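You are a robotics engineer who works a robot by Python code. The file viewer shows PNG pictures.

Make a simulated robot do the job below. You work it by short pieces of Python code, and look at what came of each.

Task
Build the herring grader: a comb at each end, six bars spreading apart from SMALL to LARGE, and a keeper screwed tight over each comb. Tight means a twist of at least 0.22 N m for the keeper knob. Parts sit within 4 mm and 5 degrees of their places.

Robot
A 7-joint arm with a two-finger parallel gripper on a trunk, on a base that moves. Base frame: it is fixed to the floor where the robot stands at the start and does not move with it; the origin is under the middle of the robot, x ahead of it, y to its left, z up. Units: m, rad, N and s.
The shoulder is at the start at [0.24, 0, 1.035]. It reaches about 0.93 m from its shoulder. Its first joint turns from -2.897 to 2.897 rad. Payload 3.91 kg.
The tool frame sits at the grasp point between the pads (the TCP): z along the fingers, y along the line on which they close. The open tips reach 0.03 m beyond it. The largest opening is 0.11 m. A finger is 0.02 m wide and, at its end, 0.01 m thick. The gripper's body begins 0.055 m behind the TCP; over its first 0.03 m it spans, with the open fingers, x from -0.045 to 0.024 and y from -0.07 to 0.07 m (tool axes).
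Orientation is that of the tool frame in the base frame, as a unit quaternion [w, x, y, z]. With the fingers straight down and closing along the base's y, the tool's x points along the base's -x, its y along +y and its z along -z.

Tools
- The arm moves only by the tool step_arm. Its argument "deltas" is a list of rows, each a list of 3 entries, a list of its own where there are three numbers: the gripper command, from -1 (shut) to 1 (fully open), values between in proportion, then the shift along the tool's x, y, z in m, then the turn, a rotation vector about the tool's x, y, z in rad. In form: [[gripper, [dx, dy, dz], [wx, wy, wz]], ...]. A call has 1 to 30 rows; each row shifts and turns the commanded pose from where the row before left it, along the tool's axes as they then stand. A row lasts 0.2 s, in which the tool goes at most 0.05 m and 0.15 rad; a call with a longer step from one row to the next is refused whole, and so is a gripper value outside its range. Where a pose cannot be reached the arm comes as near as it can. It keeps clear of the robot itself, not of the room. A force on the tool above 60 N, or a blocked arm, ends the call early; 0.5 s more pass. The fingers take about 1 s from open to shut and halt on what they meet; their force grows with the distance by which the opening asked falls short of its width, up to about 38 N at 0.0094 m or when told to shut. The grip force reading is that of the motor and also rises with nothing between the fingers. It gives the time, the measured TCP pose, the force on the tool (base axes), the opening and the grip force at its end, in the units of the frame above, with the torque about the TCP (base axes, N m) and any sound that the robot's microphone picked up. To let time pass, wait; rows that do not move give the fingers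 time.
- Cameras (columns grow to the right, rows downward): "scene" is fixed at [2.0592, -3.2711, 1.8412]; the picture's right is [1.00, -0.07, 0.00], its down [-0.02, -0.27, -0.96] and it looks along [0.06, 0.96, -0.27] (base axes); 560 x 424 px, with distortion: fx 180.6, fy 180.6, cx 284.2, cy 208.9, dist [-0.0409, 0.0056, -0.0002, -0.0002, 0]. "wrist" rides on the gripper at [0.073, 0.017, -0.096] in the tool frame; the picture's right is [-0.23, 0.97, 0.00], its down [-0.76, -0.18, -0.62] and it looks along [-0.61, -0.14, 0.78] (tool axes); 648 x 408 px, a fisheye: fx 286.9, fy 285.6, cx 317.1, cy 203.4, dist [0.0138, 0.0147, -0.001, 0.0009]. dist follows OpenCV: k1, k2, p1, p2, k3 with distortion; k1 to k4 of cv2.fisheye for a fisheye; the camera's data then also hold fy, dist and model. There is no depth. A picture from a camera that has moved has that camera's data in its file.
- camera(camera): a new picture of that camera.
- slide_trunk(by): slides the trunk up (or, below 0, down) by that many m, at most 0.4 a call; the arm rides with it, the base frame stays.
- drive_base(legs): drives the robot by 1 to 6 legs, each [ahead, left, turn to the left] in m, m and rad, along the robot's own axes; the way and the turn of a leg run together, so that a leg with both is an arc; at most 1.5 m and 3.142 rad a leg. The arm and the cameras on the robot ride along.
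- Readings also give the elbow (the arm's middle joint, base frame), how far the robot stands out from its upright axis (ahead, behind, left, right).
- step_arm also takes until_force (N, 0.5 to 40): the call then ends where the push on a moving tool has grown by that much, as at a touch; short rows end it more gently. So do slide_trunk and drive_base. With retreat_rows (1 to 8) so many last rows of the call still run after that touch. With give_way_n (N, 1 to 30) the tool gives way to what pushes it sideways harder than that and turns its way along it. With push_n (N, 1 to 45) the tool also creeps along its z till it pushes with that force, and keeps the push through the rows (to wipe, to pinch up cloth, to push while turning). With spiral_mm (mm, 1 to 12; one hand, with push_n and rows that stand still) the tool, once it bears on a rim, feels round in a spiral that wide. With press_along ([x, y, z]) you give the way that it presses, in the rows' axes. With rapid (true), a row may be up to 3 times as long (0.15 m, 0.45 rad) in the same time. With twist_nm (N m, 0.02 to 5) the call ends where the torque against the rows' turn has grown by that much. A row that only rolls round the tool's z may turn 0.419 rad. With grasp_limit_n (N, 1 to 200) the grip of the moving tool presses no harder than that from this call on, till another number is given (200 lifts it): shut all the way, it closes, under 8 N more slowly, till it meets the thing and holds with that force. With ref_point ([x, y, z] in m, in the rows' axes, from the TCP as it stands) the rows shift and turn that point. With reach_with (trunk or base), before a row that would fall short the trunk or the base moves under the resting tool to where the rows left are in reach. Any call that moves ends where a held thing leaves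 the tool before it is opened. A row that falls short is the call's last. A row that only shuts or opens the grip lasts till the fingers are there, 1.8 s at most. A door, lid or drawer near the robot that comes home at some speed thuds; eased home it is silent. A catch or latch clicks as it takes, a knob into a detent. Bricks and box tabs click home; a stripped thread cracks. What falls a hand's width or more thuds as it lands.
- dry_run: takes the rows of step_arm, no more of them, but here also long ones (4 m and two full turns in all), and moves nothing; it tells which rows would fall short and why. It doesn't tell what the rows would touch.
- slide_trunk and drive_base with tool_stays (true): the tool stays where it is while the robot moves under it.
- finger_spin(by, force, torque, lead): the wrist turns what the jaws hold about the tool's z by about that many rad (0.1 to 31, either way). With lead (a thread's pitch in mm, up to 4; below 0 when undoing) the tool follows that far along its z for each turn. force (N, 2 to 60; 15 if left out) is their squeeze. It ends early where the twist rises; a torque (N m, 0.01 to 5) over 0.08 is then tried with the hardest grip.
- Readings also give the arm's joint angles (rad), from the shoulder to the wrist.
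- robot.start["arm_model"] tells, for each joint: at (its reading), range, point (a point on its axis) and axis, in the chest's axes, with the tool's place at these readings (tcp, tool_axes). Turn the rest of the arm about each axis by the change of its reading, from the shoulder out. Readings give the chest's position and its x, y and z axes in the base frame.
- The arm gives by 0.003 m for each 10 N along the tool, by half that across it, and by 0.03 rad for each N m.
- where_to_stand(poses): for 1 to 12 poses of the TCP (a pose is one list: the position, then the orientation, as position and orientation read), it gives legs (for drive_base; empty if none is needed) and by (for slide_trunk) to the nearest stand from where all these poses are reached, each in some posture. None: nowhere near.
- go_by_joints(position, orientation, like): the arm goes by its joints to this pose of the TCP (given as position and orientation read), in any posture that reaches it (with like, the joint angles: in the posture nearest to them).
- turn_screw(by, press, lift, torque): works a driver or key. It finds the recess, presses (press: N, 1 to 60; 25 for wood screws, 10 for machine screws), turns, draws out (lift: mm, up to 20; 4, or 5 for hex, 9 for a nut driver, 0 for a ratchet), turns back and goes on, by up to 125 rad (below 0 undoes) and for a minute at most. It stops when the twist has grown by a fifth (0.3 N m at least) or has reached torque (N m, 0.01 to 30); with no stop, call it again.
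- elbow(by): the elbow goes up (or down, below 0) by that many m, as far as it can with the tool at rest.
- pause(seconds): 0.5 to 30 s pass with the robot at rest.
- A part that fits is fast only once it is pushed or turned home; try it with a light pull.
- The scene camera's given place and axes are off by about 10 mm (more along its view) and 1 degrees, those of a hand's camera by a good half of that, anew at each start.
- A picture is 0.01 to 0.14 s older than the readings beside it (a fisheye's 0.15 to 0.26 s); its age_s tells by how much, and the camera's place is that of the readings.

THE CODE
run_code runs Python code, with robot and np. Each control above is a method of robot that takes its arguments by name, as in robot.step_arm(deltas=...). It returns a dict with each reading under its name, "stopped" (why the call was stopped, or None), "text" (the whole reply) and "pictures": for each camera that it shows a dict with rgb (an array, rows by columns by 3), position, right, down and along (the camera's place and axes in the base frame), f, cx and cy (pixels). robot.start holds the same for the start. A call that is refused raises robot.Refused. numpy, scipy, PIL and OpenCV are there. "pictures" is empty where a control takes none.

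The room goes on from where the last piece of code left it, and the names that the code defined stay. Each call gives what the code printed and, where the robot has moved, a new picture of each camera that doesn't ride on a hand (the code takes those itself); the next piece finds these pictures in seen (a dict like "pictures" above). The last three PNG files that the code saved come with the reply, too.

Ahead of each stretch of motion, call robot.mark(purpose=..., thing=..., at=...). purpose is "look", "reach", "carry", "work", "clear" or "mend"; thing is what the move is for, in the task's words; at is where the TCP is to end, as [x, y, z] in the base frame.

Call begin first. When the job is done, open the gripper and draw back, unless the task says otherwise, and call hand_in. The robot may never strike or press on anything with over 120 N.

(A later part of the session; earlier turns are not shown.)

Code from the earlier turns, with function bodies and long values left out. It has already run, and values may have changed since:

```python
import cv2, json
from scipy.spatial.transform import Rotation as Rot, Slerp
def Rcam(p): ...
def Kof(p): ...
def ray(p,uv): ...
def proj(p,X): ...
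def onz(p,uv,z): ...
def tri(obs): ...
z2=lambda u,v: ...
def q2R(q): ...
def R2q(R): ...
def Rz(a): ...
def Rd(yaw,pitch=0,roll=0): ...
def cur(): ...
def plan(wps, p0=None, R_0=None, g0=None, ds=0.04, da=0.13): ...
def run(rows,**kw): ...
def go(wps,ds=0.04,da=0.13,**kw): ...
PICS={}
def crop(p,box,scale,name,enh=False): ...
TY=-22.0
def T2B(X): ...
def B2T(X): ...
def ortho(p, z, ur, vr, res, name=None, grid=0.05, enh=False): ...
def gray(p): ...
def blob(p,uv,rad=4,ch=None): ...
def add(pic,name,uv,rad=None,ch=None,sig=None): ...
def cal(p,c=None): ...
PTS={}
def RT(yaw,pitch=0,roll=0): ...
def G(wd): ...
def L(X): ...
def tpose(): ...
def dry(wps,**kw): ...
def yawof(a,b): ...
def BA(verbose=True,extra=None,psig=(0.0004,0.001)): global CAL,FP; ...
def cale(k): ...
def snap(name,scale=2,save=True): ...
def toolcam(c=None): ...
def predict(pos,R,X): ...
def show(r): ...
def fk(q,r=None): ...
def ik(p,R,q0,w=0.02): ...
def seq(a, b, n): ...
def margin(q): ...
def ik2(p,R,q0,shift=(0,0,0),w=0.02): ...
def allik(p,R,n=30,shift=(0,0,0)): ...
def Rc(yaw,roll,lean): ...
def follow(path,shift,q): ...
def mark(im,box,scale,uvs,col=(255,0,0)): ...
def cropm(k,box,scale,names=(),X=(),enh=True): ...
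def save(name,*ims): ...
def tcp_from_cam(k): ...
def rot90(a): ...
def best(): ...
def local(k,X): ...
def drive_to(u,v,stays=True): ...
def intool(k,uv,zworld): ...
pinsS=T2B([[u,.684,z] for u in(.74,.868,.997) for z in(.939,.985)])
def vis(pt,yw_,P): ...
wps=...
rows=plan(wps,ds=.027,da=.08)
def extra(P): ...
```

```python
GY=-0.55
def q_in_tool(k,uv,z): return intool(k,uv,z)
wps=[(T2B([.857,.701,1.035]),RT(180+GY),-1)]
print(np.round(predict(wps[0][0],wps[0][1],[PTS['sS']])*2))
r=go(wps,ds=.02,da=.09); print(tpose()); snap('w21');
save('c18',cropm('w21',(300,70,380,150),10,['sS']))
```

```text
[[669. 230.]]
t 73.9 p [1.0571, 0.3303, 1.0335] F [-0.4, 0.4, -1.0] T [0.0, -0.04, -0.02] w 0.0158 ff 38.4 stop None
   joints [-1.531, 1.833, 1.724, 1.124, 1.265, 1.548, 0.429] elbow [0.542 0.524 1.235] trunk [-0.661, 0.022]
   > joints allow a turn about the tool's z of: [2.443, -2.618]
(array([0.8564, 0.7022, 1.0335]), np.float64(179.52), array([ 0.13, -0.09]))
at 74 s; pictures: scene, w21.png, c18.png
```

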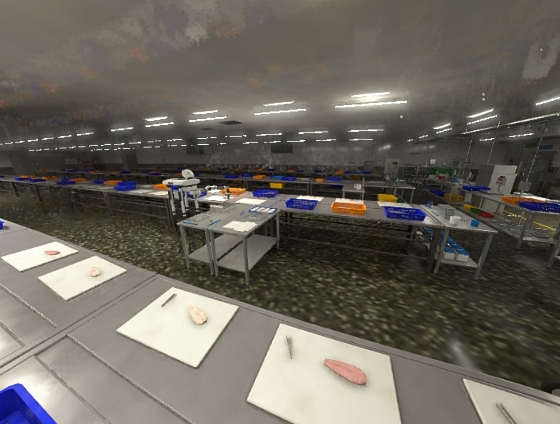

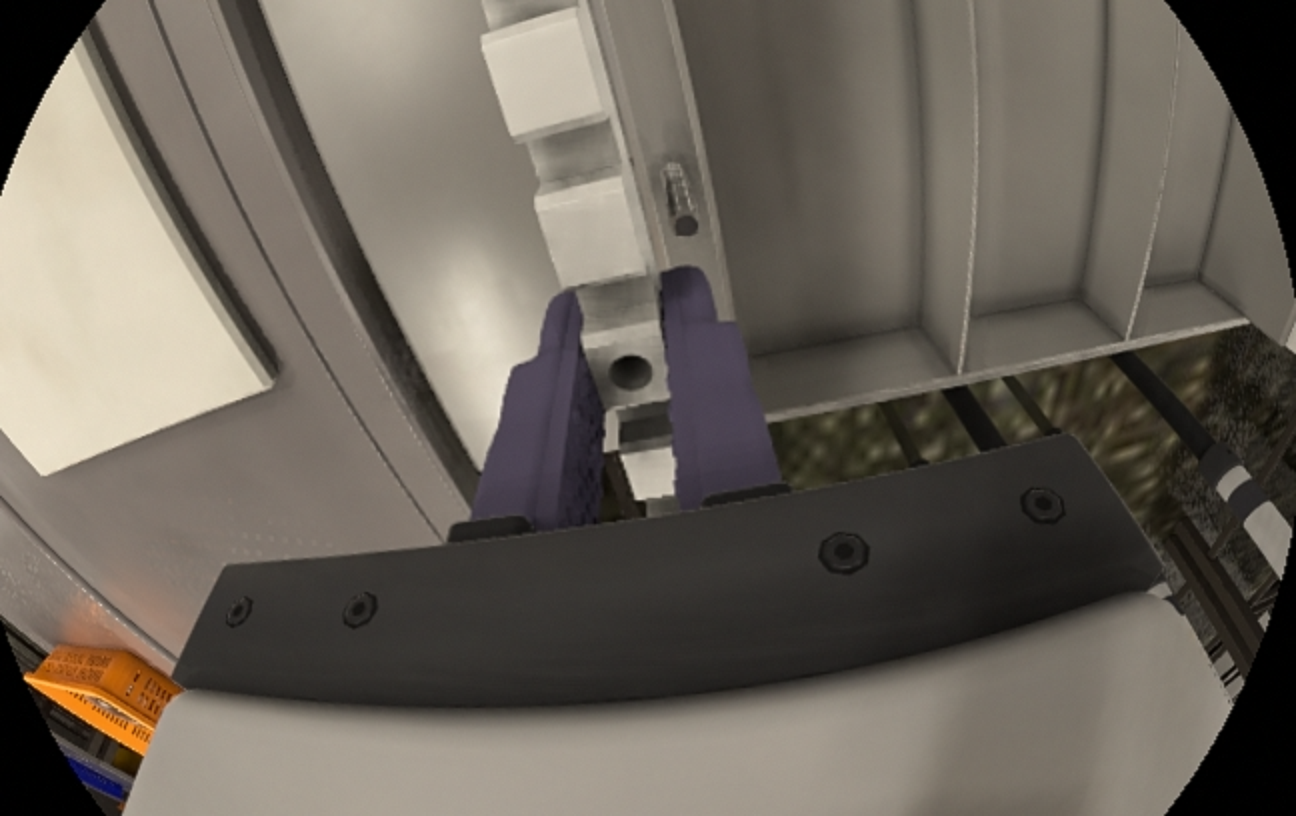

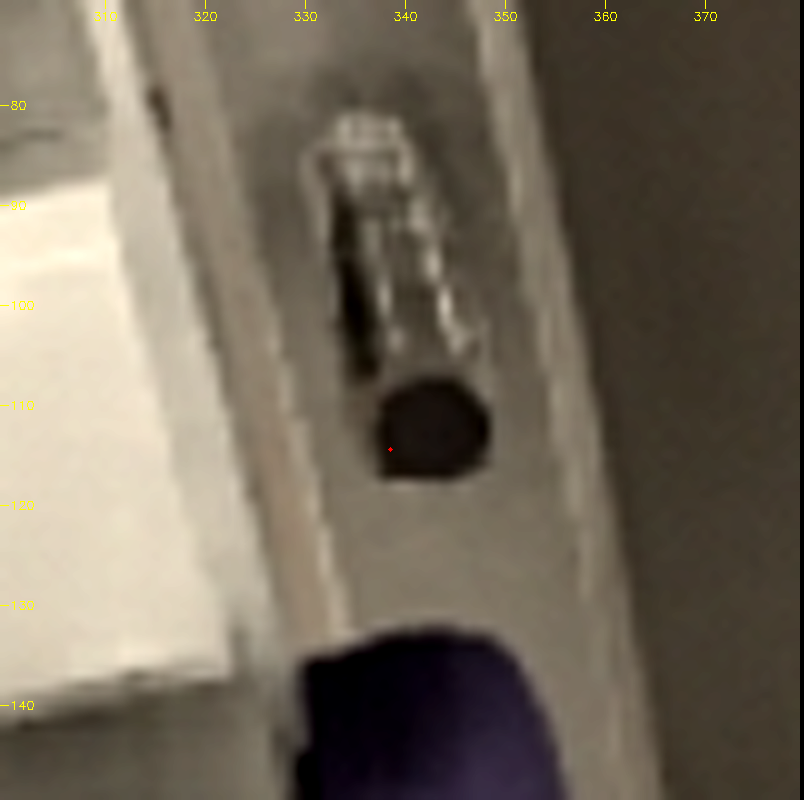

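```python
def orthoT(k,z,xr,yr,res,enh=True):
    xs=np.arange(xr[1],xr[0],-res); ys=np.arange(yr[0],yr[1],res)
    X,Y=np.meshgrid(xs,ys,indexing='ij')
    uv=proj(toolcam(),np.c_[X.ravel(),Y.ravel(),np.full(X.size,z)]).astype(np.float32).reshape(X.shape+(2,))
    im=cv2.remap(PICS[k]['rgb'],uv[...,0],uv[...,1],cv2.INTER_CUBIC)
    if enh:
        lo,hi=np.percentile(im,[1,99.7]); im=np.clip((im.astype(float)-lo)/(hi-lo)*255,0,255).astype(np.uint8)
    im=np.ascontiguousarray(im)
    for x in np.arange(np.ceil(xr[0]/.01)*.01,xr[1],.01):
        i=int(round((xr[1]-x)/res)); cv2.putText(im,'%d'%round(x*1000),(2,i+4),0,.4,(255,255,0),1)
        for y in np.arange(np.ceil(yr[0]/.01)*.01,yr[1],.01): cv2.circle(im,(int(round((y-yr[0])/res)),i),1,(255,0,0),-1)
    for y in np.arange(np.ceil(yr[0]/.01)*.01,yr[1],.01): cv2.putText(im,'%d'%round(y*1000),(int((y-yr[0])/res)-8,14),0,.4,(255,255,0),1)
    return im
print('tip',intool('w21',(342.3,112.2),.990),'base',intool('w21',(335.7,85.3),.938))
for z in(.042,.044,.046): print(onz(toolcam(),[(342.3,112.2)],z),onz(toolcam(),[(335.7,85.3)],z+.052))
save('c19',orthoT('w21',0.0053,(-.035,.075),(-.02,.02),.000125),orthoT('w21',0.0955,(-.035,.075),(-.005,.04),.000125))
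```

```text
tip [[0.0144 0.0173 0.0436]] base [[0.0146 0.0173 0.0956]]
[[0.015  0.0173 0.042 ]] [[0.015  0.0173 0.094 ]]
[[0.0142 0.0173 0.044 ]] [[0.0145 0.0173 0.096 ]]
[[0.0135 0.0174 0.046 ]] [[0.0139 0.0173 0.098 ]]
at 74 s; pictures: c19.png
```

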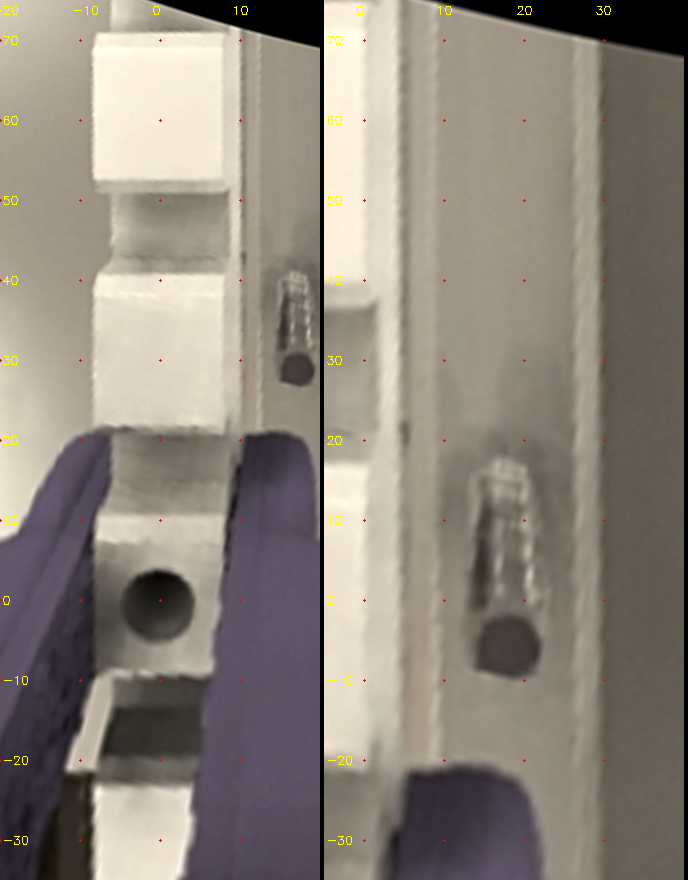

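```python
rows=[[-1,[0.00745,0.00875,0.001],[0,0,0]]]*2+[[-1,[0,0,0.002],[0,0,0]]]*10+[[-1,[0,0,0.004],[0,0,0]]]*8+[[-1,[0,0,0.002],[0,0,0]]]*5
r=run(rows,until_force=7); print(tpose()); snap('w22');
```

```text
t 76.8 p [1.0645, 0.3071, 1.0233] F [-0.5, 0.1, -0.7] T [0.02, -0.01, -0.03] w 0.0158 ff 37.7 stop stopped in row 9: the force on the tool changed by as much as was asked; the commanded pose now lies on the row's line, as far along as the tool got
   joints [-1.513, 1.826, 1.73, 1.166, 1.272, 1.529, 0.375] elbow [0.55  0.525 1.234] trunk [-0.663, 0.019]
   > joints allow a turn about the tool's z of: [2.618, -3.142]
   > stopped in row 9: the force on the tool changed by as much as was asked; the commanded pose now lies on the row's line, as far along as the tool got
(array([0.8719, 0.6835, 1.0233]), np.float64(179.4), array([ 0.13, -0.09]))
at 77 s; pictures: scene, w22.png
```

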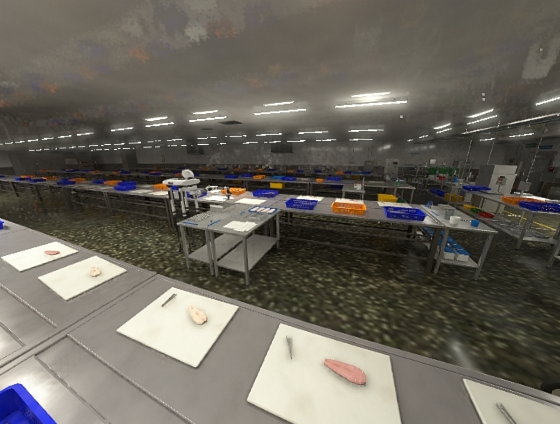

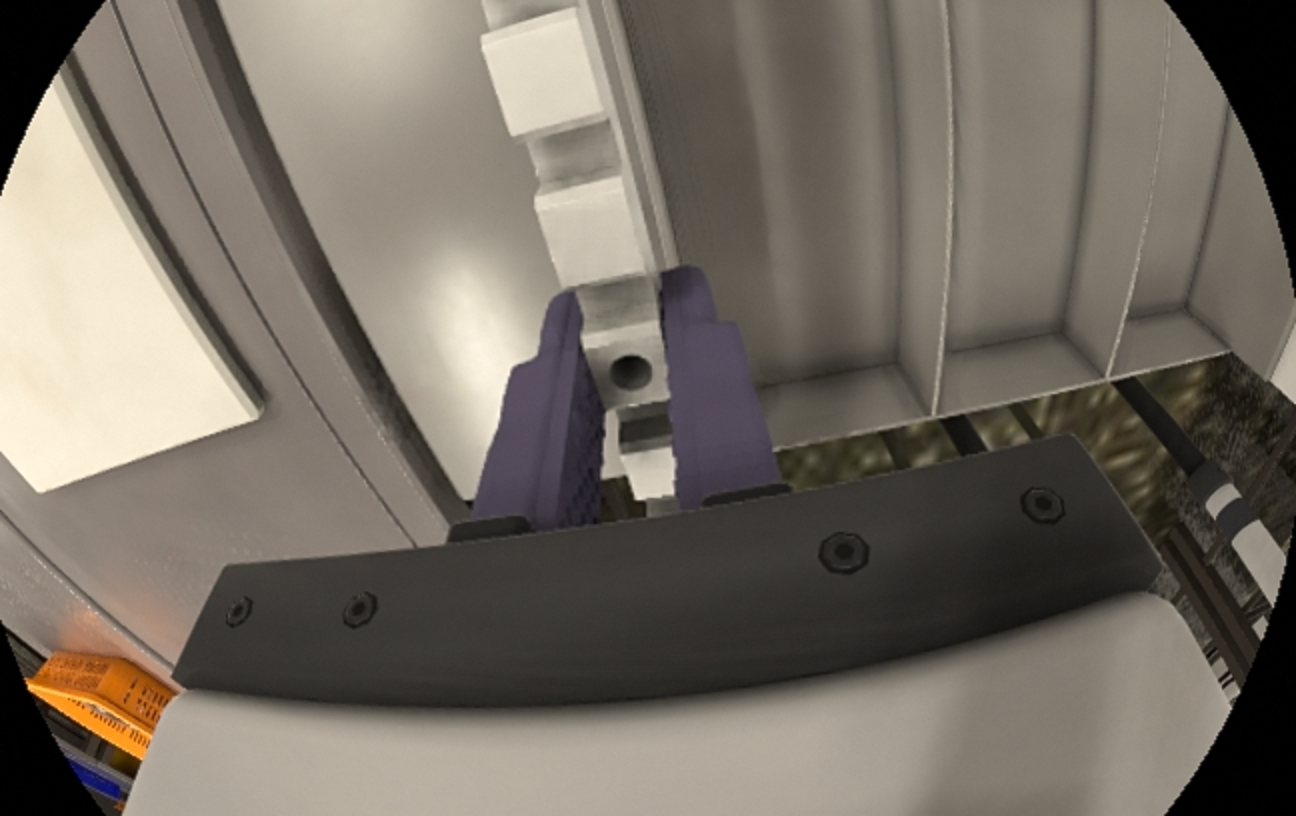

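```python
save('c19',orthoT('w21',0.0955,(-.035,.075),(0.0025,.0475),.000125),orthoT('w22',0.0855,(-.05,.06),(-.015,.03),.000125))
save('c20',cropm('w21',(465,165,505,200),12),cropm('w22',(450,185,490,220),12))
save('c21',cropm('w21',(545,150,585,185),12),cropm('w22',(535,170,575,205),12))
```

```text
at 77 s; pictures: c19.png, c20.png, c21.png
```

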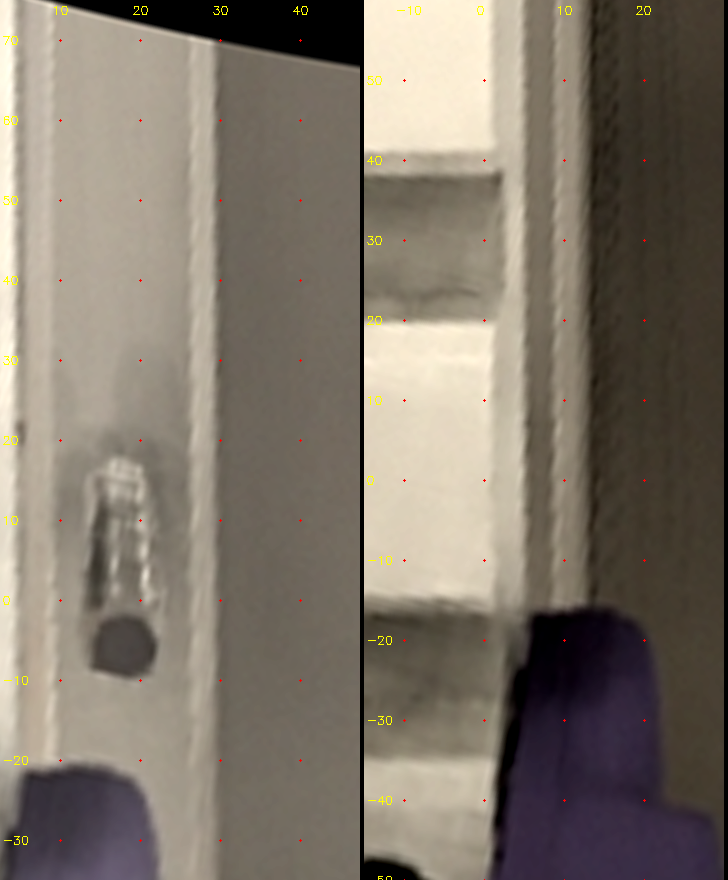

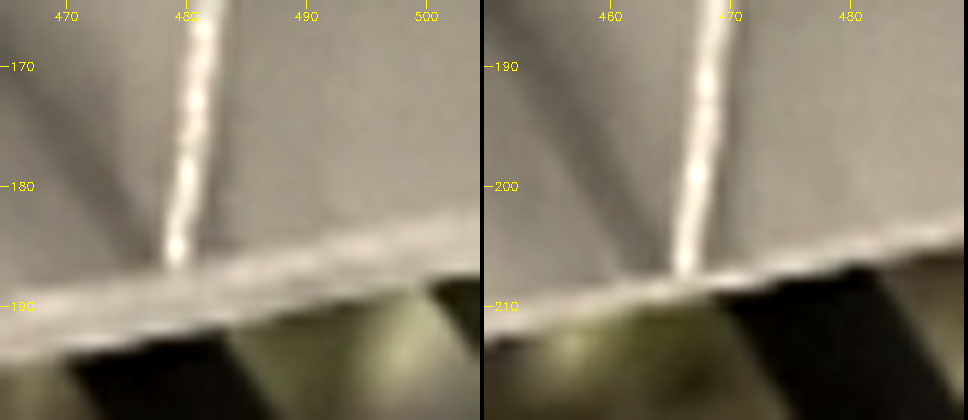

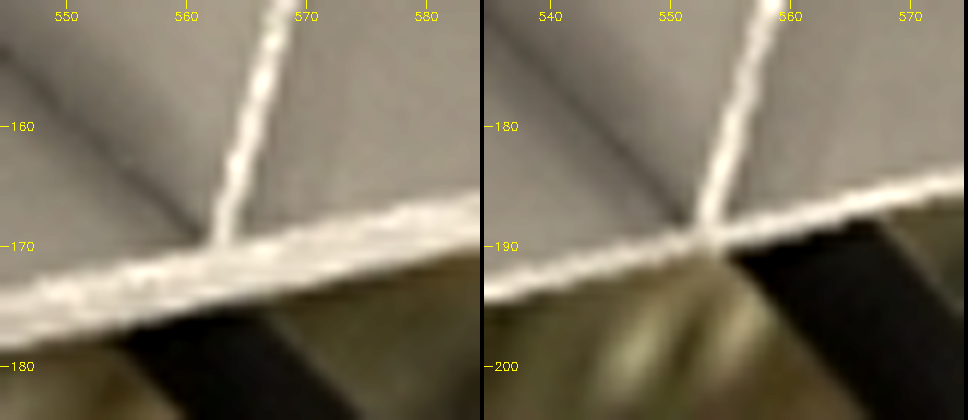

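```python
for dz in(0.009,0.010,0.011):
  a=onz(toolcam(),[(479,187.3),(562.7,170.3)],0.1265); b=onz(toolcam(),[(466,207.3),(553,188.7)],0.1265-dz); print(dz,(a-b)[:,:2].ravel())
a=onz(toolcam(),[(459.5,164.5),(541.5,150.5),(600.5,139)],0.1855); b=onz(toolcam(),[(448,182.5),(532,166.5),(594,153)],0.1755); print(a-b)
for k in('w21','w22'): print(B2T(tcp_from_cam(k)[0]),B2T(PICS[k]['tcp'][0]))
for z in(.0053,.0063,.0073): 
    print(z,onz(toolcam(),[(315,185.8)],z),'pitch',-np.diff(onz(toolcam(),[(279.5,61),(302,137.5),(318,201.5)],z)[:,0]))
```

```text
0.009 [0.016  0.0177 0.0167 0.0173]
0.01 [0.015  0.0182 0.0157 0.0184]
0.011 [0.014  0.0187 0.0147 0.0195]
[[0.0163 0.0188 0.01  ]
 [0.0158 0.0203 0.01  ]
 [0.0157 0.0196 0.01  ]]
[0.856  0.703  1.0329] [0.8564 0.7022 1.0335]
[0.8735 0.6853 1.0231] [0.8719 0.6835 1.0233]
0.0053 [[-0.0005 -0.0002  0.0053]] pitch [0.0301 0.0314]
0.0063 [[-0.0012 -0.0004  0.0063]] pitch [0.0304 0.0317]
0.0073 [[-0.0019 -0.0006  0.0073]] pitch [0.0307 0.0321]
at 77 s; pictures: none, as the robot has not moved
```

```python
run([[-1,[-0.0008,-0.0008,-0.0005],[0,0,0]]])
r=run([[-1,[0,0,0],[0,0,0]]]*3,push_n=10,spiral_mm=3); print(tpose()); snap('w23');
```

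```text
t 77.2 p [1.0648, 0.3081, 1.0245] F [0.3, -0.2, -1.4] T [0.01, 0.02, 0.0] w 0.0158 ff 38.3 stop None
   joints [-1.517, 1.827, 1.73, 1.169, 1.271, 1.529, 0.375] elbow [0.549 0.525 1.234] trunk [-0.663, 0.019]
   > joints allow a turn about the tool's z of: [2.618, -3.142]
t 97.7 p [1.0622, 0.3088, 0.9718] F [2.9, -2.8, 4.6] T [0.03, 0.12, -0.24] w 0.0158 ff 37.8 stop None
   joints [-1.513, 1.761, 1.777, 1.187, 1.318, 1.464, 0.363] elbow [0.548 0.528 1.21 ] trunk [-0.663, 0.019]
   > mean force: [-0.44, -0.45, 4.57]
   > joints allow a turn about the tool's z of: [2.618, -3.491]
   > the tool went since the first touch: [-0.0003, 0.0011, -0.0002]
(array([0.8692, 0.6842, 0.9718]), np.float64(179.51), array([-0.45, -0.09]))
at 98 s; pictures: scene, w23.png
```

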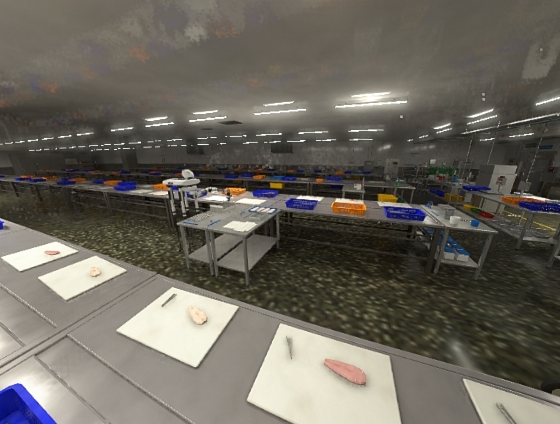

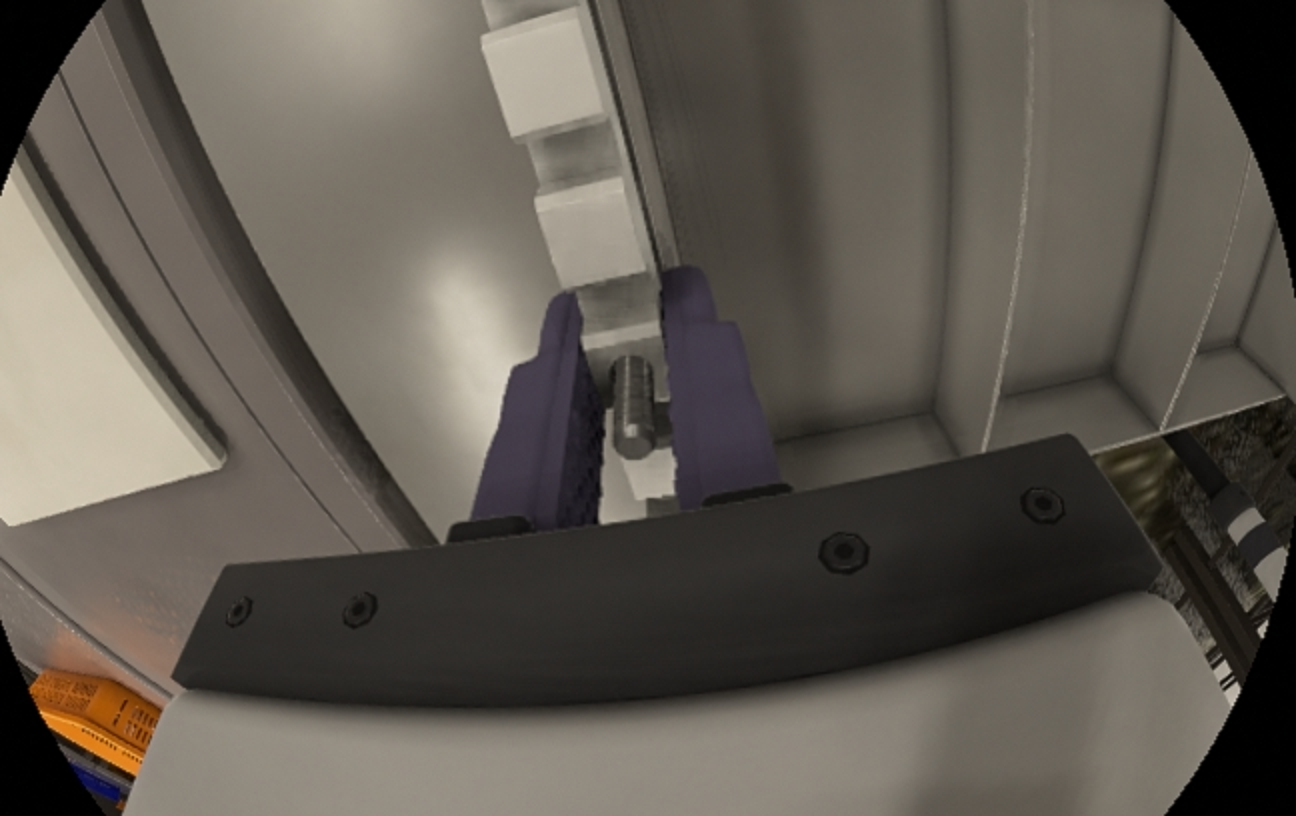

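```python
ims=[]
for k in('w1','w2','w7'):
    ims.append(np.hstack([ortho(cale(k),0.868,(0.69,0.97),(0.07,0.15),0.0004,None,grid=0.02),ortho(cale(k),0.868,(0.69,0.97),(-0.30,-0.22),0.0004,None,grid=0.02)]))
save('o10',*ims)
ims=[ortho(cale(k),0.868,(0.69,0.97),(0.03,0.15),0.0004,None,grid=0.02) for k in('w3','w4','w12','w17')]
save('o11',*ims)
```

```text
at 98 s; pictures: o10.png, o11.png
```

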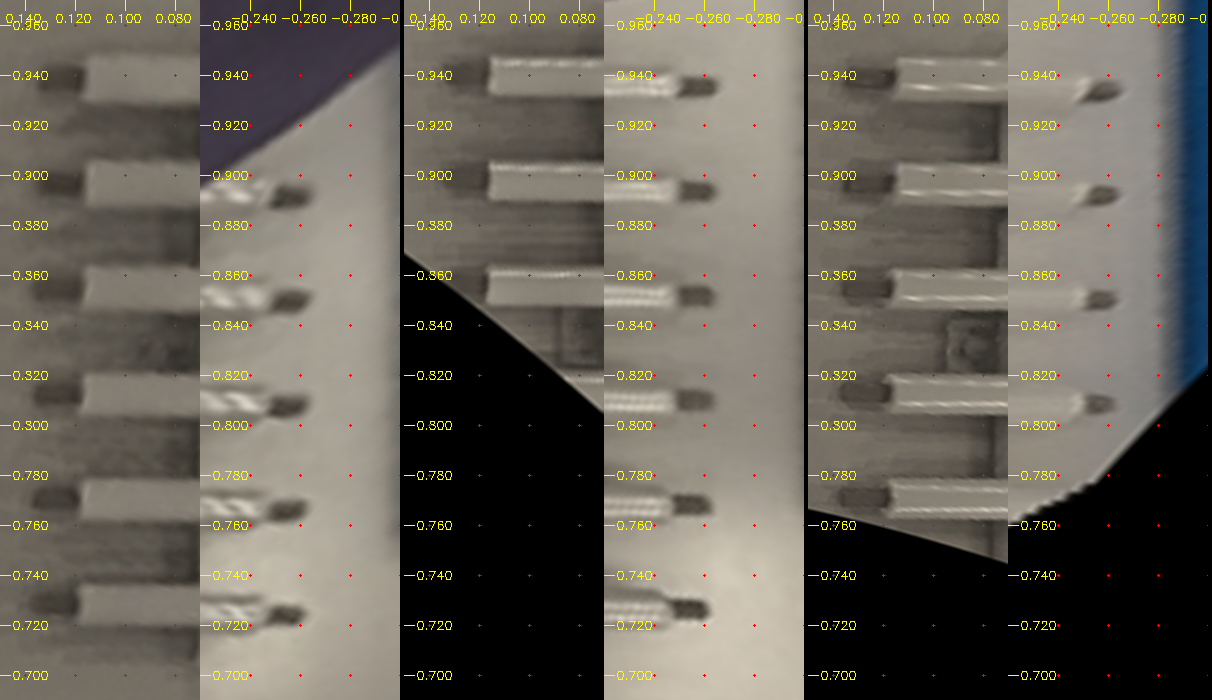

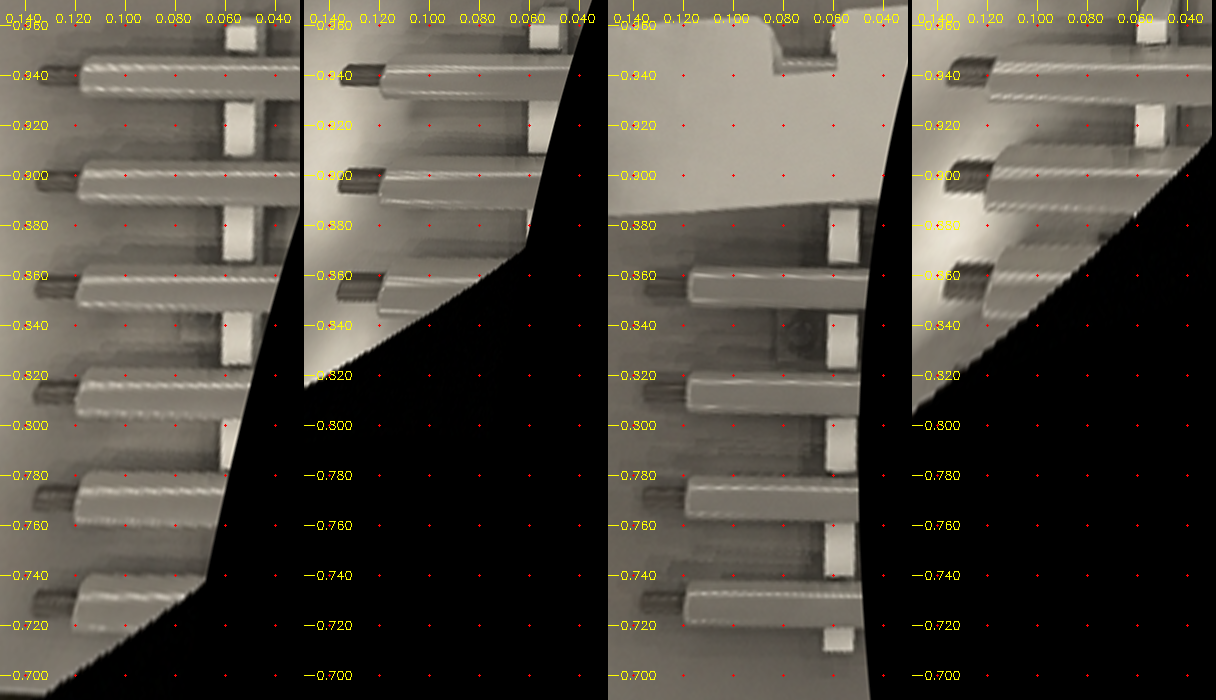

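```python
CM={'p':None,'R':None}
def reset_cm(): CM['p'],CM['R']=cur()
def mv(wps,ds=0.04,da=0.13,gain=0.35,**kw):
    rows=plan(wps,p0=CM['p'],R_0=CM['R'],ds=ds,da=da); return mrows(rows,gain,**kw)
def mrows(rows,gain=0.35,**kw):
    p,R=CM['p'].copy(),CM['R'].copy()
    for g,d,w_ in rows: p=p+R@np.array(d); R=R@Rot.from_rotvec(w_).as_matrix()
    r=run(rows,**kw); pm,Rm=cur()
    if r['stopped'] or 'push_n' in kw or 'give_way_n' in kw: CM['p'],CM['R']=pm,Rm
    else:
        e=Rot.from_matrix(R.T@Rm).as_rotvec(); print('   innovation mm',np.round(B2T(pm-p)*1e3,1),'deg',np.round(np.degrees(e),2))
        CM['p']=p+gain*(pm-p); CM['R']=R@Rot.from_rotvec(gain*e).as_matrix()
    print('   tcp',tpose()); return r
def hold(g,n=1): return [[g,[0,0,0],[0,0,0]]]*n
def smooth(pts,n):
    # Chaikin corner cutting on (u,v,z,yaw) way points
    P=np.array(pts,float)
    for _ in range(n):
        Q=[P[0]]
        for a,b in zip(P[:-1],P[1:]): Q+=[.75*a+.25*b,.25*a+.75*b]
        Q.append(P[-1]); P=np.array(Q)
    return P
def path(pts,g,ds=0.04,da=7.0,ease=True):
    P=smooth(pts,3); d=np.maximum(np.linalg.norm(np.diff(P[:,:3],axis=0),axis=1)/ds,np.abs(np.diff(P[:,3]))/da); S=np.r_[0,np.cumsum(d)]
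    tot=S[-1]
    if ease and tot>2.5:
        n=int(np.ceil(tot-0.9)); st=np.r_[.45,np.full(n,(tot-.9)/n),.45]
    else:
        n=int(np.ceil(tot)); st=np.full(n,tot/n)
    ss=np.cumsum(st); X=np.array([np.interp(ss,S,P[:,i]) for i in range(4)]).T
    return [(T2B(x[:3]),RT(x[3]),g,0.0499) for x in X]
def here():
    Rt=Rz(TY).T@CM['R']; y=np.degrees(np.arctan2(-Rt[1,0],-Rt[0,0])); 
    if y<-90: y+=360
    return [*B2T(CM['p']),y]
reset_cm()
BU=lambda i:0.727+0.042*i; BV=lambda i:-0.0614-0.0004*i
robot.mark(purpose='clear',thing='narrow comb',at=L(T2B([.869,.684,1.04])))
mrows(hold(G(.032),1))
h=here()
robot.mark(purpose='reach',thing='bar 1',at=L(T2B([BU(5),BV(5),.885])))
wps=path([h,[h[0],h[1],1.06,h[3]],[.89,.55,1.09,165],[.93,.1,1.08,95],[BU(5),BV(5),1.06,89.45]],G(.032),ds=.045)
print(len(wps),robot.dry_run(deltas=plan(wps,da=.15))['text'])
print(np.round([B2T(w_[0]) for w_ in wps[:6]],3))
mv(wps,da=.15); snap('w24');
```

```text
t 98.8 p [1.0621, 0.3084, 0.9719] F [-0.4, 0.4, 0.4] T [-0.01, 0.03, 0.02] w 0.032 ff 0.2 stop None
   joints [-1.515, 1.761, 1.775, 1.19, 1.319, 1.464, 0.361] elbow [0.546 0.527 1.212] trunk [-0.663, 0.02]
   > mean force: [0.01, -0.06, -0.08]
   > joints allow a turn about the tool's z of: [2.618, -3.491]
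   innovation mm [ 0.1 -0.4  0.1] deg [-0.02 -0.11  0.  ]
   tcp (array([0.8692, 0.6838, 0.9719]), np.float64(179.51), array([-0.56, -0.11]))
20 every row is in reach
[[0.869 0.684 0.992]
 [0.87  0.68  1.035]
 [0.875 0.65  1.064]
 [0.881 0.608 1.077]
 [0.886 0.565 1.082]
 [0.891 0.522 1.085]]
t 103.2 p [0.8555, -0.4127, 1.056] F [0.4, -0.3, 0.2] T [0.01, 0.0, 0.0] w 0.032 ff 0.1 stop None
   joints [-0.401, 1.874, 1.546, 1.693, 1.258, 1.56, 0.269] elbow [0.822 0.277 1.256] trunk [-0.663, 0.02]
   > joints allow a turn about the tool's z of: [2.793, -3.316]
   innovation mm [10.8  1.2 -4. ] deg [-0.51 -0.06 -0.69]
   tcp (array([ 0.9478, -0.0622,  1.056 ]), np.float64(90.14), array([-0.51,  0.07]))
at 103 s; pictures: scene, w24.png
```

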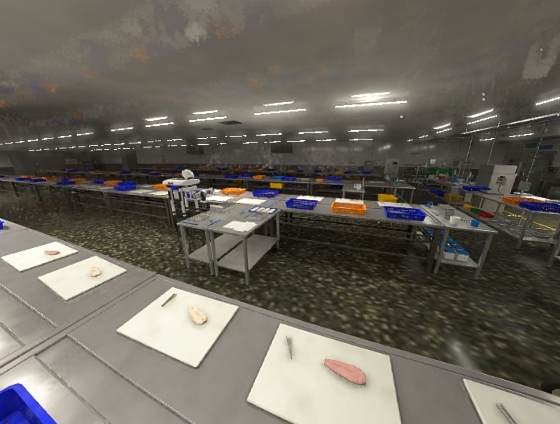

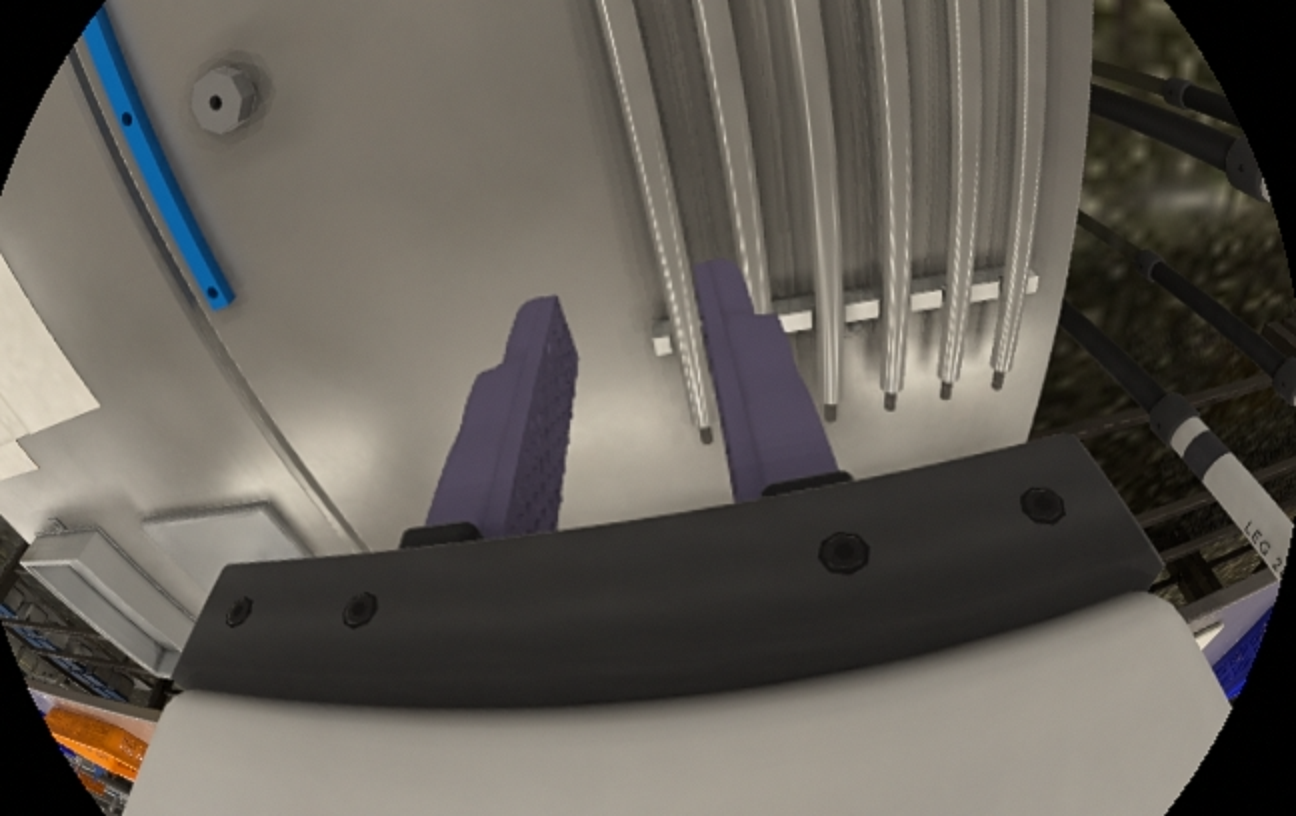

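```python
CM['p'],CM['R']=best()
print(add('w24','kb1',(63,59.5),4,2),add('w24','kb2',(106,146),4,2),add('w24','nR',(107.5,51),5))
im=ortho(cal('w24'),0.868,(0.69,0.97),(0.03,0.15),0.0004,None,grid=0.02)
mv([(T2B([BU(5),BV(5),.93]),RT(89.45),G(.032))],ds=.035,gain=.6); snap('w25')
save('o11',im,orthoT('w25',PICS['w25']['tcp'][0][2]-.868,(-.08,.08),(-.03,.07),.00025))
```

```text
[63.067  59.1059] [105.8095 145.8982] [107.4468  50.9411]
t 104.5 p [0.8438, -0.4092, 0.9306] F [-0.5, 0.0, -0.8] T [0.01, 0.02, 0.0] w 0.032 ff 0.1 stop None
   joints [-0.389, 1.733, 1.731, 1.787, 1.452, 1.386, 0.194] elbow [0.833 0.277 1.2  ] trunk [-0.663, 0.02]
   > joints allow a turn about the tool's z of: [2.793, -3.316]
   innovation mm [-1.4  0.1  0.6] deg [ 0.48 -0.51 -0.28]
   tcp (array([ 0.9356, -0.0633,  0.9306]), np.float64(89.73), array([0.48, 0.5 ]))
at 104 s; pictures: scene, w25.png, o11.png
```

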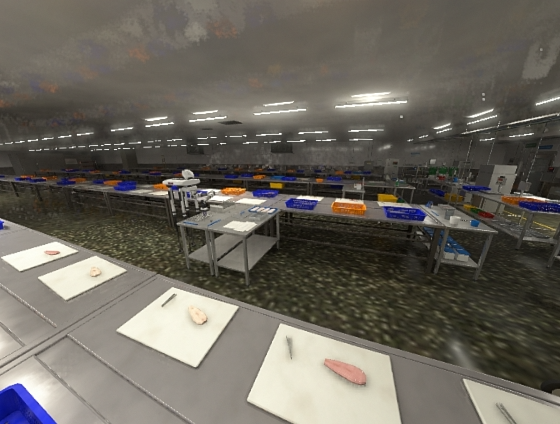

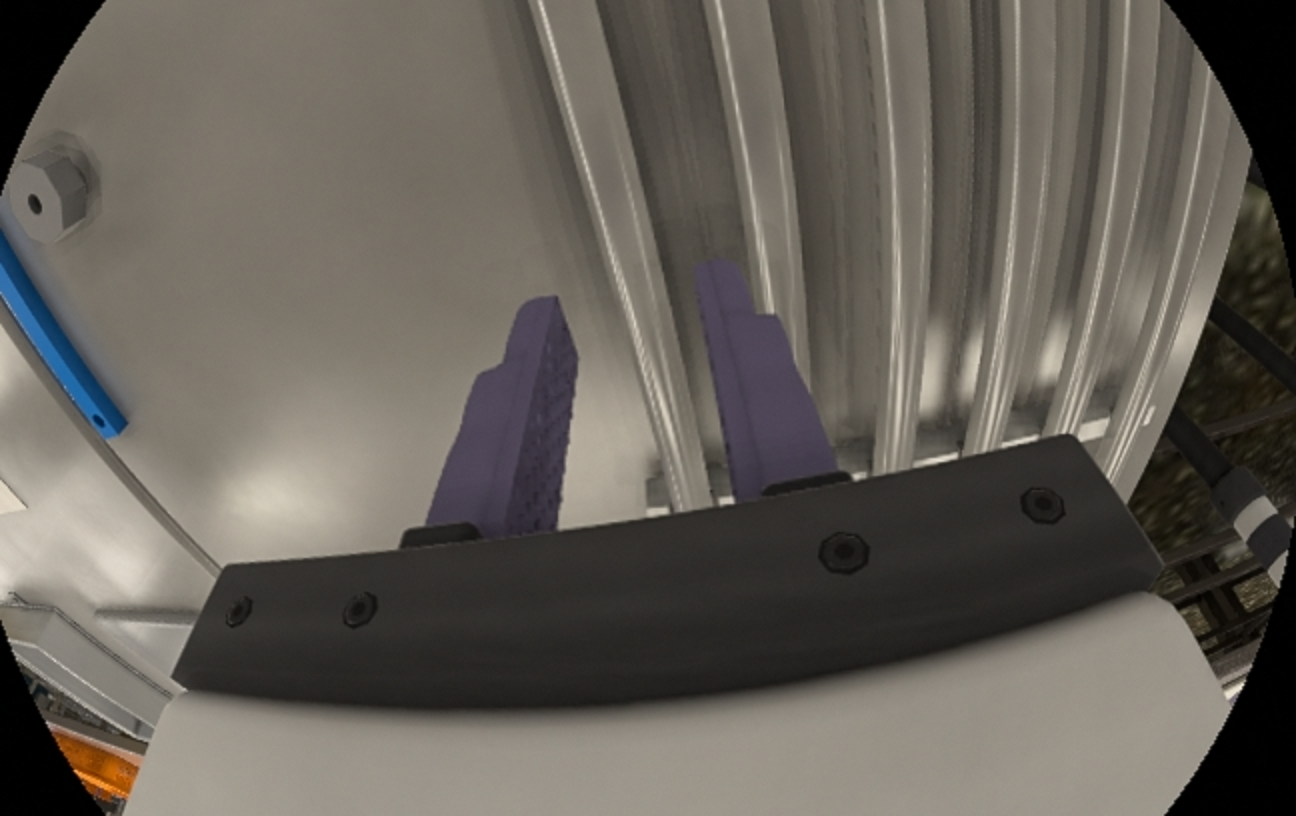

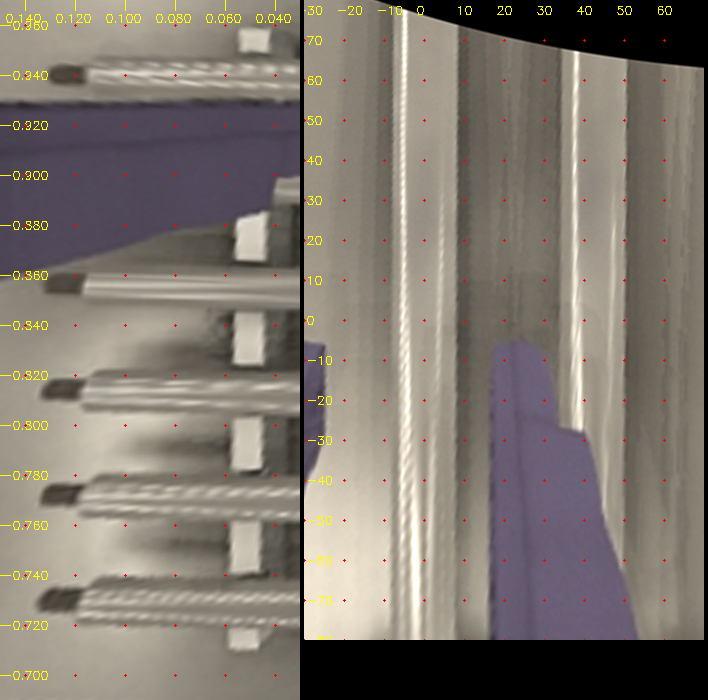

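```python
BV=lambda i:-0.0623-0.0004*i
mrows(plan([(T2B([BU(5)-.0005,BV(5),.90]),RT(89.45),G(.03),.03),(T2B([BU(5)-.0005,BV(5),.883]),None,G(.03),.01)],p0=CM['p'],R_0=CM['R'])+hold(-1,3),gain=.5)
snap('w26',save=False); GR=best(); print('grasp',B2T(GR[0]))
mrows([[-1,[0,0,-.008],[0,0,0]]]*3+hold(-1,3)); snap('w27',save=False)
save('c13',*[crop(PICS[k],(200,0,440,270),3,None) for k in('w26','w27')])
```

```text
t 106.7 p [0.8431, -0.4099, 0.8816] F [0.8, -0.4, 0.6] T [0.04, -0.05, 0.04] w 0.0152 ff 38.2 stop None
   joints [-0.374, 1.667, 1.805, 1.772, 1.522, 1.321, 0.19] elbow [0.837 0.273 1.175] trunk [-0.663, 0.02]
   > mean force: [0.04, -0.39, -0.09]
   > joints allow a turn about the tool's z of: [2.793, -3.142]
   innovation mm [-1.2  0.1 -1.4] deg [ 0.03  0.16 -0.12]
   tcp (array([ 0.9353, -0.0642,  0.8816]), np.float64(89.57), array([ 0.03, -0.16]))
grasp [ 0.9356 -0.0641  0.8809]
t 108.2 p [0.8462, -0.4089, 0.9035] F [0.5, 0.8, -2.8] T [0.03, 0.01, -0.02] w 0.0152 ff 37.9 stop None
   joints [-0.387, 1.665, 1.759, 1.775, 1.515, 1.365, 0.195] elbow [0.834 0.28  1.182] trunk [-0.663, 0.02]
   > mean force: [0.25, -0.27, -2.0]
   > joints allow a turn about the tool's z of: [2.793, -3.142]
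   innovation mm [ 1.9  2.1 -2.8] deg [ 0.02  0.08 -0.16]
   tcp (array([ 0.9378, -0.0621,  0.9035]), np.float64(89.67), array([ 0.03, -0.16]))
at 108 s; pictures: scene, c13.png
```

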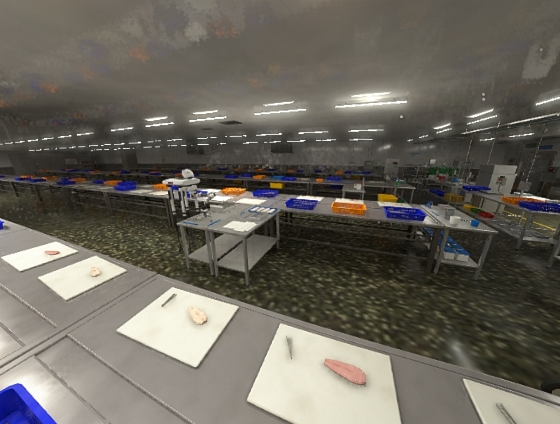

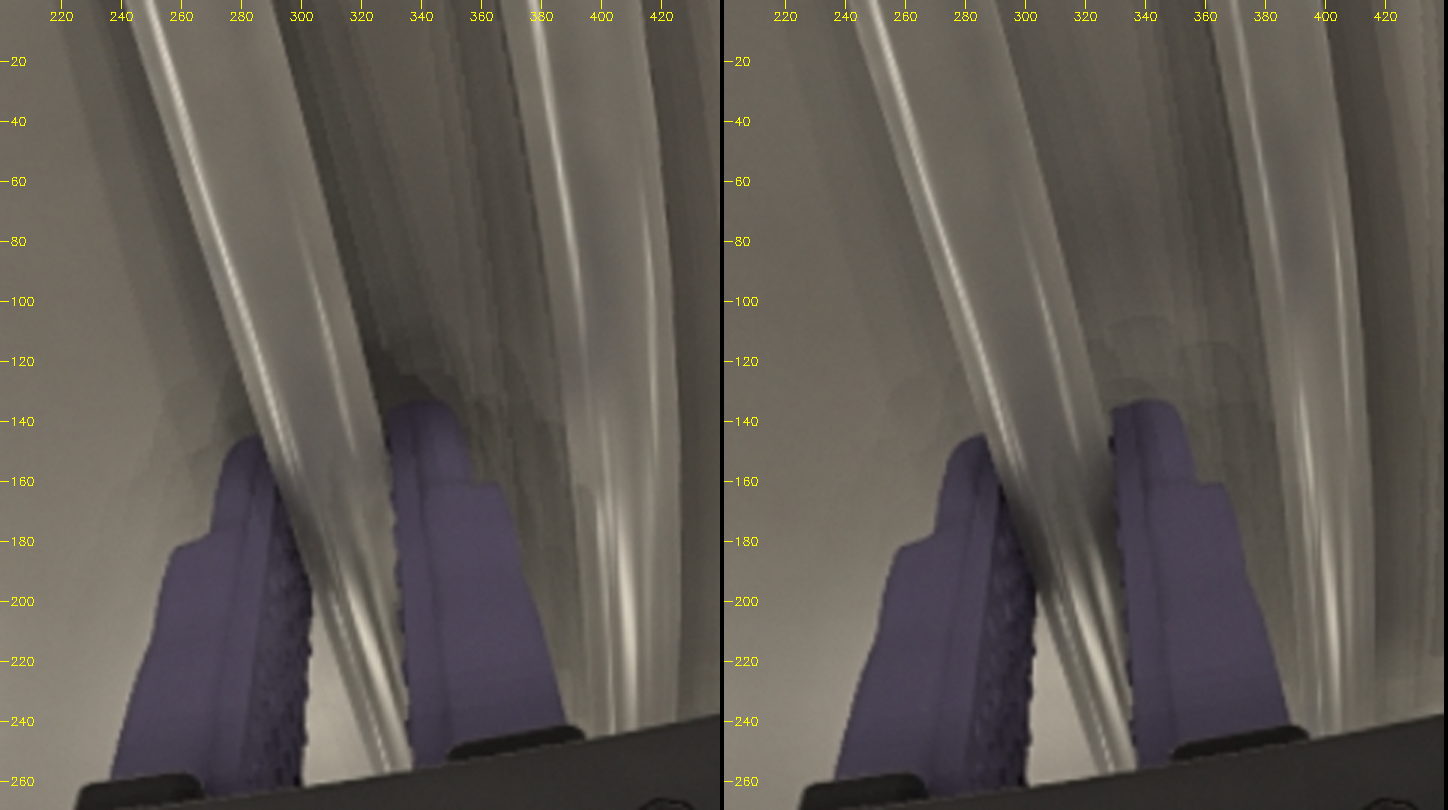

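```python
a=intool('w21',[(479,187.3),(562.7,170.3)],.907); print('dividers from S stud',a-[0.0144,0.0173,0])
b=B2T(onz(cale('w7'),[(480.5,193),(547.5,189.5)],.907)); print('from L stud',b-B2T(PTS['sL']))
GC=np.array([.868,.496]); GY=-0.57
def slot(k):
    a=k-2.5; c=GC+0.036*a*np.array([np.cos(np.radians(GY)),np.sin(np.radians(GY))])
    return c,90+np.degrees(np.arctan(0.012*a/0.38))+GY
c,y=slot(5); print(c,y)
CM['p'],CM['R']=best(); h=here()
robot.mark(purpose='carry',thing='bar 1 into the combs',at=L(T2B([c[0],c[1],.977])))
wps=path([h,[h[0],h[1]+.01,1.05,h[3]],[c[0],.2,1.05,y],[c[0],c[1],1.05,y],[c[0],c[1],1.005,y]],-1,ds=.03)
print(np.round([B2T(w_[0]) for w_ in wps],3))
```

```text
dividers from S stud [[-0.137   0.1283  0.1264]
 [-0.1372  0.2463  0.1266]]
from L stud [[ 0.135   0.1271 -0.083 ]
 [ 0.137   0.2461 -0.083 ]]
[0.958  0.4951] 93.94398845800127
[[ 0.938 -0.062  0.917]
 [ 0.938 -0.06   0.946]
 [ 0.938 -0.058  0.975]
 [ 0.938 -0.052  1.003]
 [ 0.939 -0.033  1.025]
 [ 0.941 -0.008  1.038]
 [ 0.943  0.02   1.046]
 [ 0.946  0.048  1.049]
 [ 0.948  0.077  1.05 ]
 [ 0.95   0.106  1.05 ]
 [ 0.952  0.135  1.05 ]
 [ 0.954  0.164  1.05 ]
 [ 0.955  0.193  1.05 ]
 [ 0.956  0.222  1.05 ]
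 [ 0.957  0.25   1.05 ]
 [ 0.957  0.279  1.05 ]
 [ 0.958  0.308  1.05 ]
 [ 0.958  0.337  1.05 ]
 [ 0.958  0.366  1.05 ]
 [ 0.958  0.395  1.049]
 [ 0.958  0.424  1.048]
 [ 0.958  0.453  1.045]
 [ 0.958  0.481  1.04 ]
 [ 0.958  0.495  1.018]
 [ 0.958  0.495  1.005]]
at 108 s; pictures: none, as the robot has not moved
```

```python
wps=path([h,[h[0],h[1]+.01,1.05,h[3]],[c[0],.2,1.05,y],[c[0],c[1],1.05,y],[c[0],c[1],1.01,y]],-1,ds=.03)
r=mv(wps,da=.15,gain=.8); snap('w28')
def orthoG(k,z,xr,yr,res,pose=None):
    return ortho(cal(k),z,xr,yr,res,None,grid=.02,enh=True)
im=ortho(cal('w28'),.906,(.70,1.03),(.40,.60),.0003,None,grid=.02,enh=True)
def gl(a,b): 
    X=GC+a*np.array([np.cos(np.radians(GY)),np.sin(np.radians(GY))])+b*np.array([-np.sin(np.radians(GY)),np.cos(np.radians(GY))]); return X
for a in(-.137,-.07,0,.07,.137):
    for b in(-.059,.059):
        X=gl(a,b); cv2.circle(im,(int((.60-X[1])/.0003),int((1.03-X[0])/.0003)),2,(0,255,0),-1)
save('o12',im)
```

```text
t 113.6 p [1.0741, 0.1004, 1.0096] F [0.6, 0.3, -2.4] T [-0.06, 0.01, -0.02] w 0.0152 ff 37.8 stop None
   joints [-1.37, 1.705, 1.529, 1.517, 1.436, 1.618, 1.349] elbow [0.6   0.52  1.192] trunk [-0.66, 0.022]
   > joints allow a turn about the tool's z of: [1.571, -4.363]
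   innovation mm [ 0.3  0.3 -0.4] deg [-0.04  0.25  0.24]
   tcp (array([0.9583, 0.4955, 1.0096]), np.float64(93.7), array([-0.02, -0.25]))
at 114 s; pictures: scene, w28.png, o12.png
```

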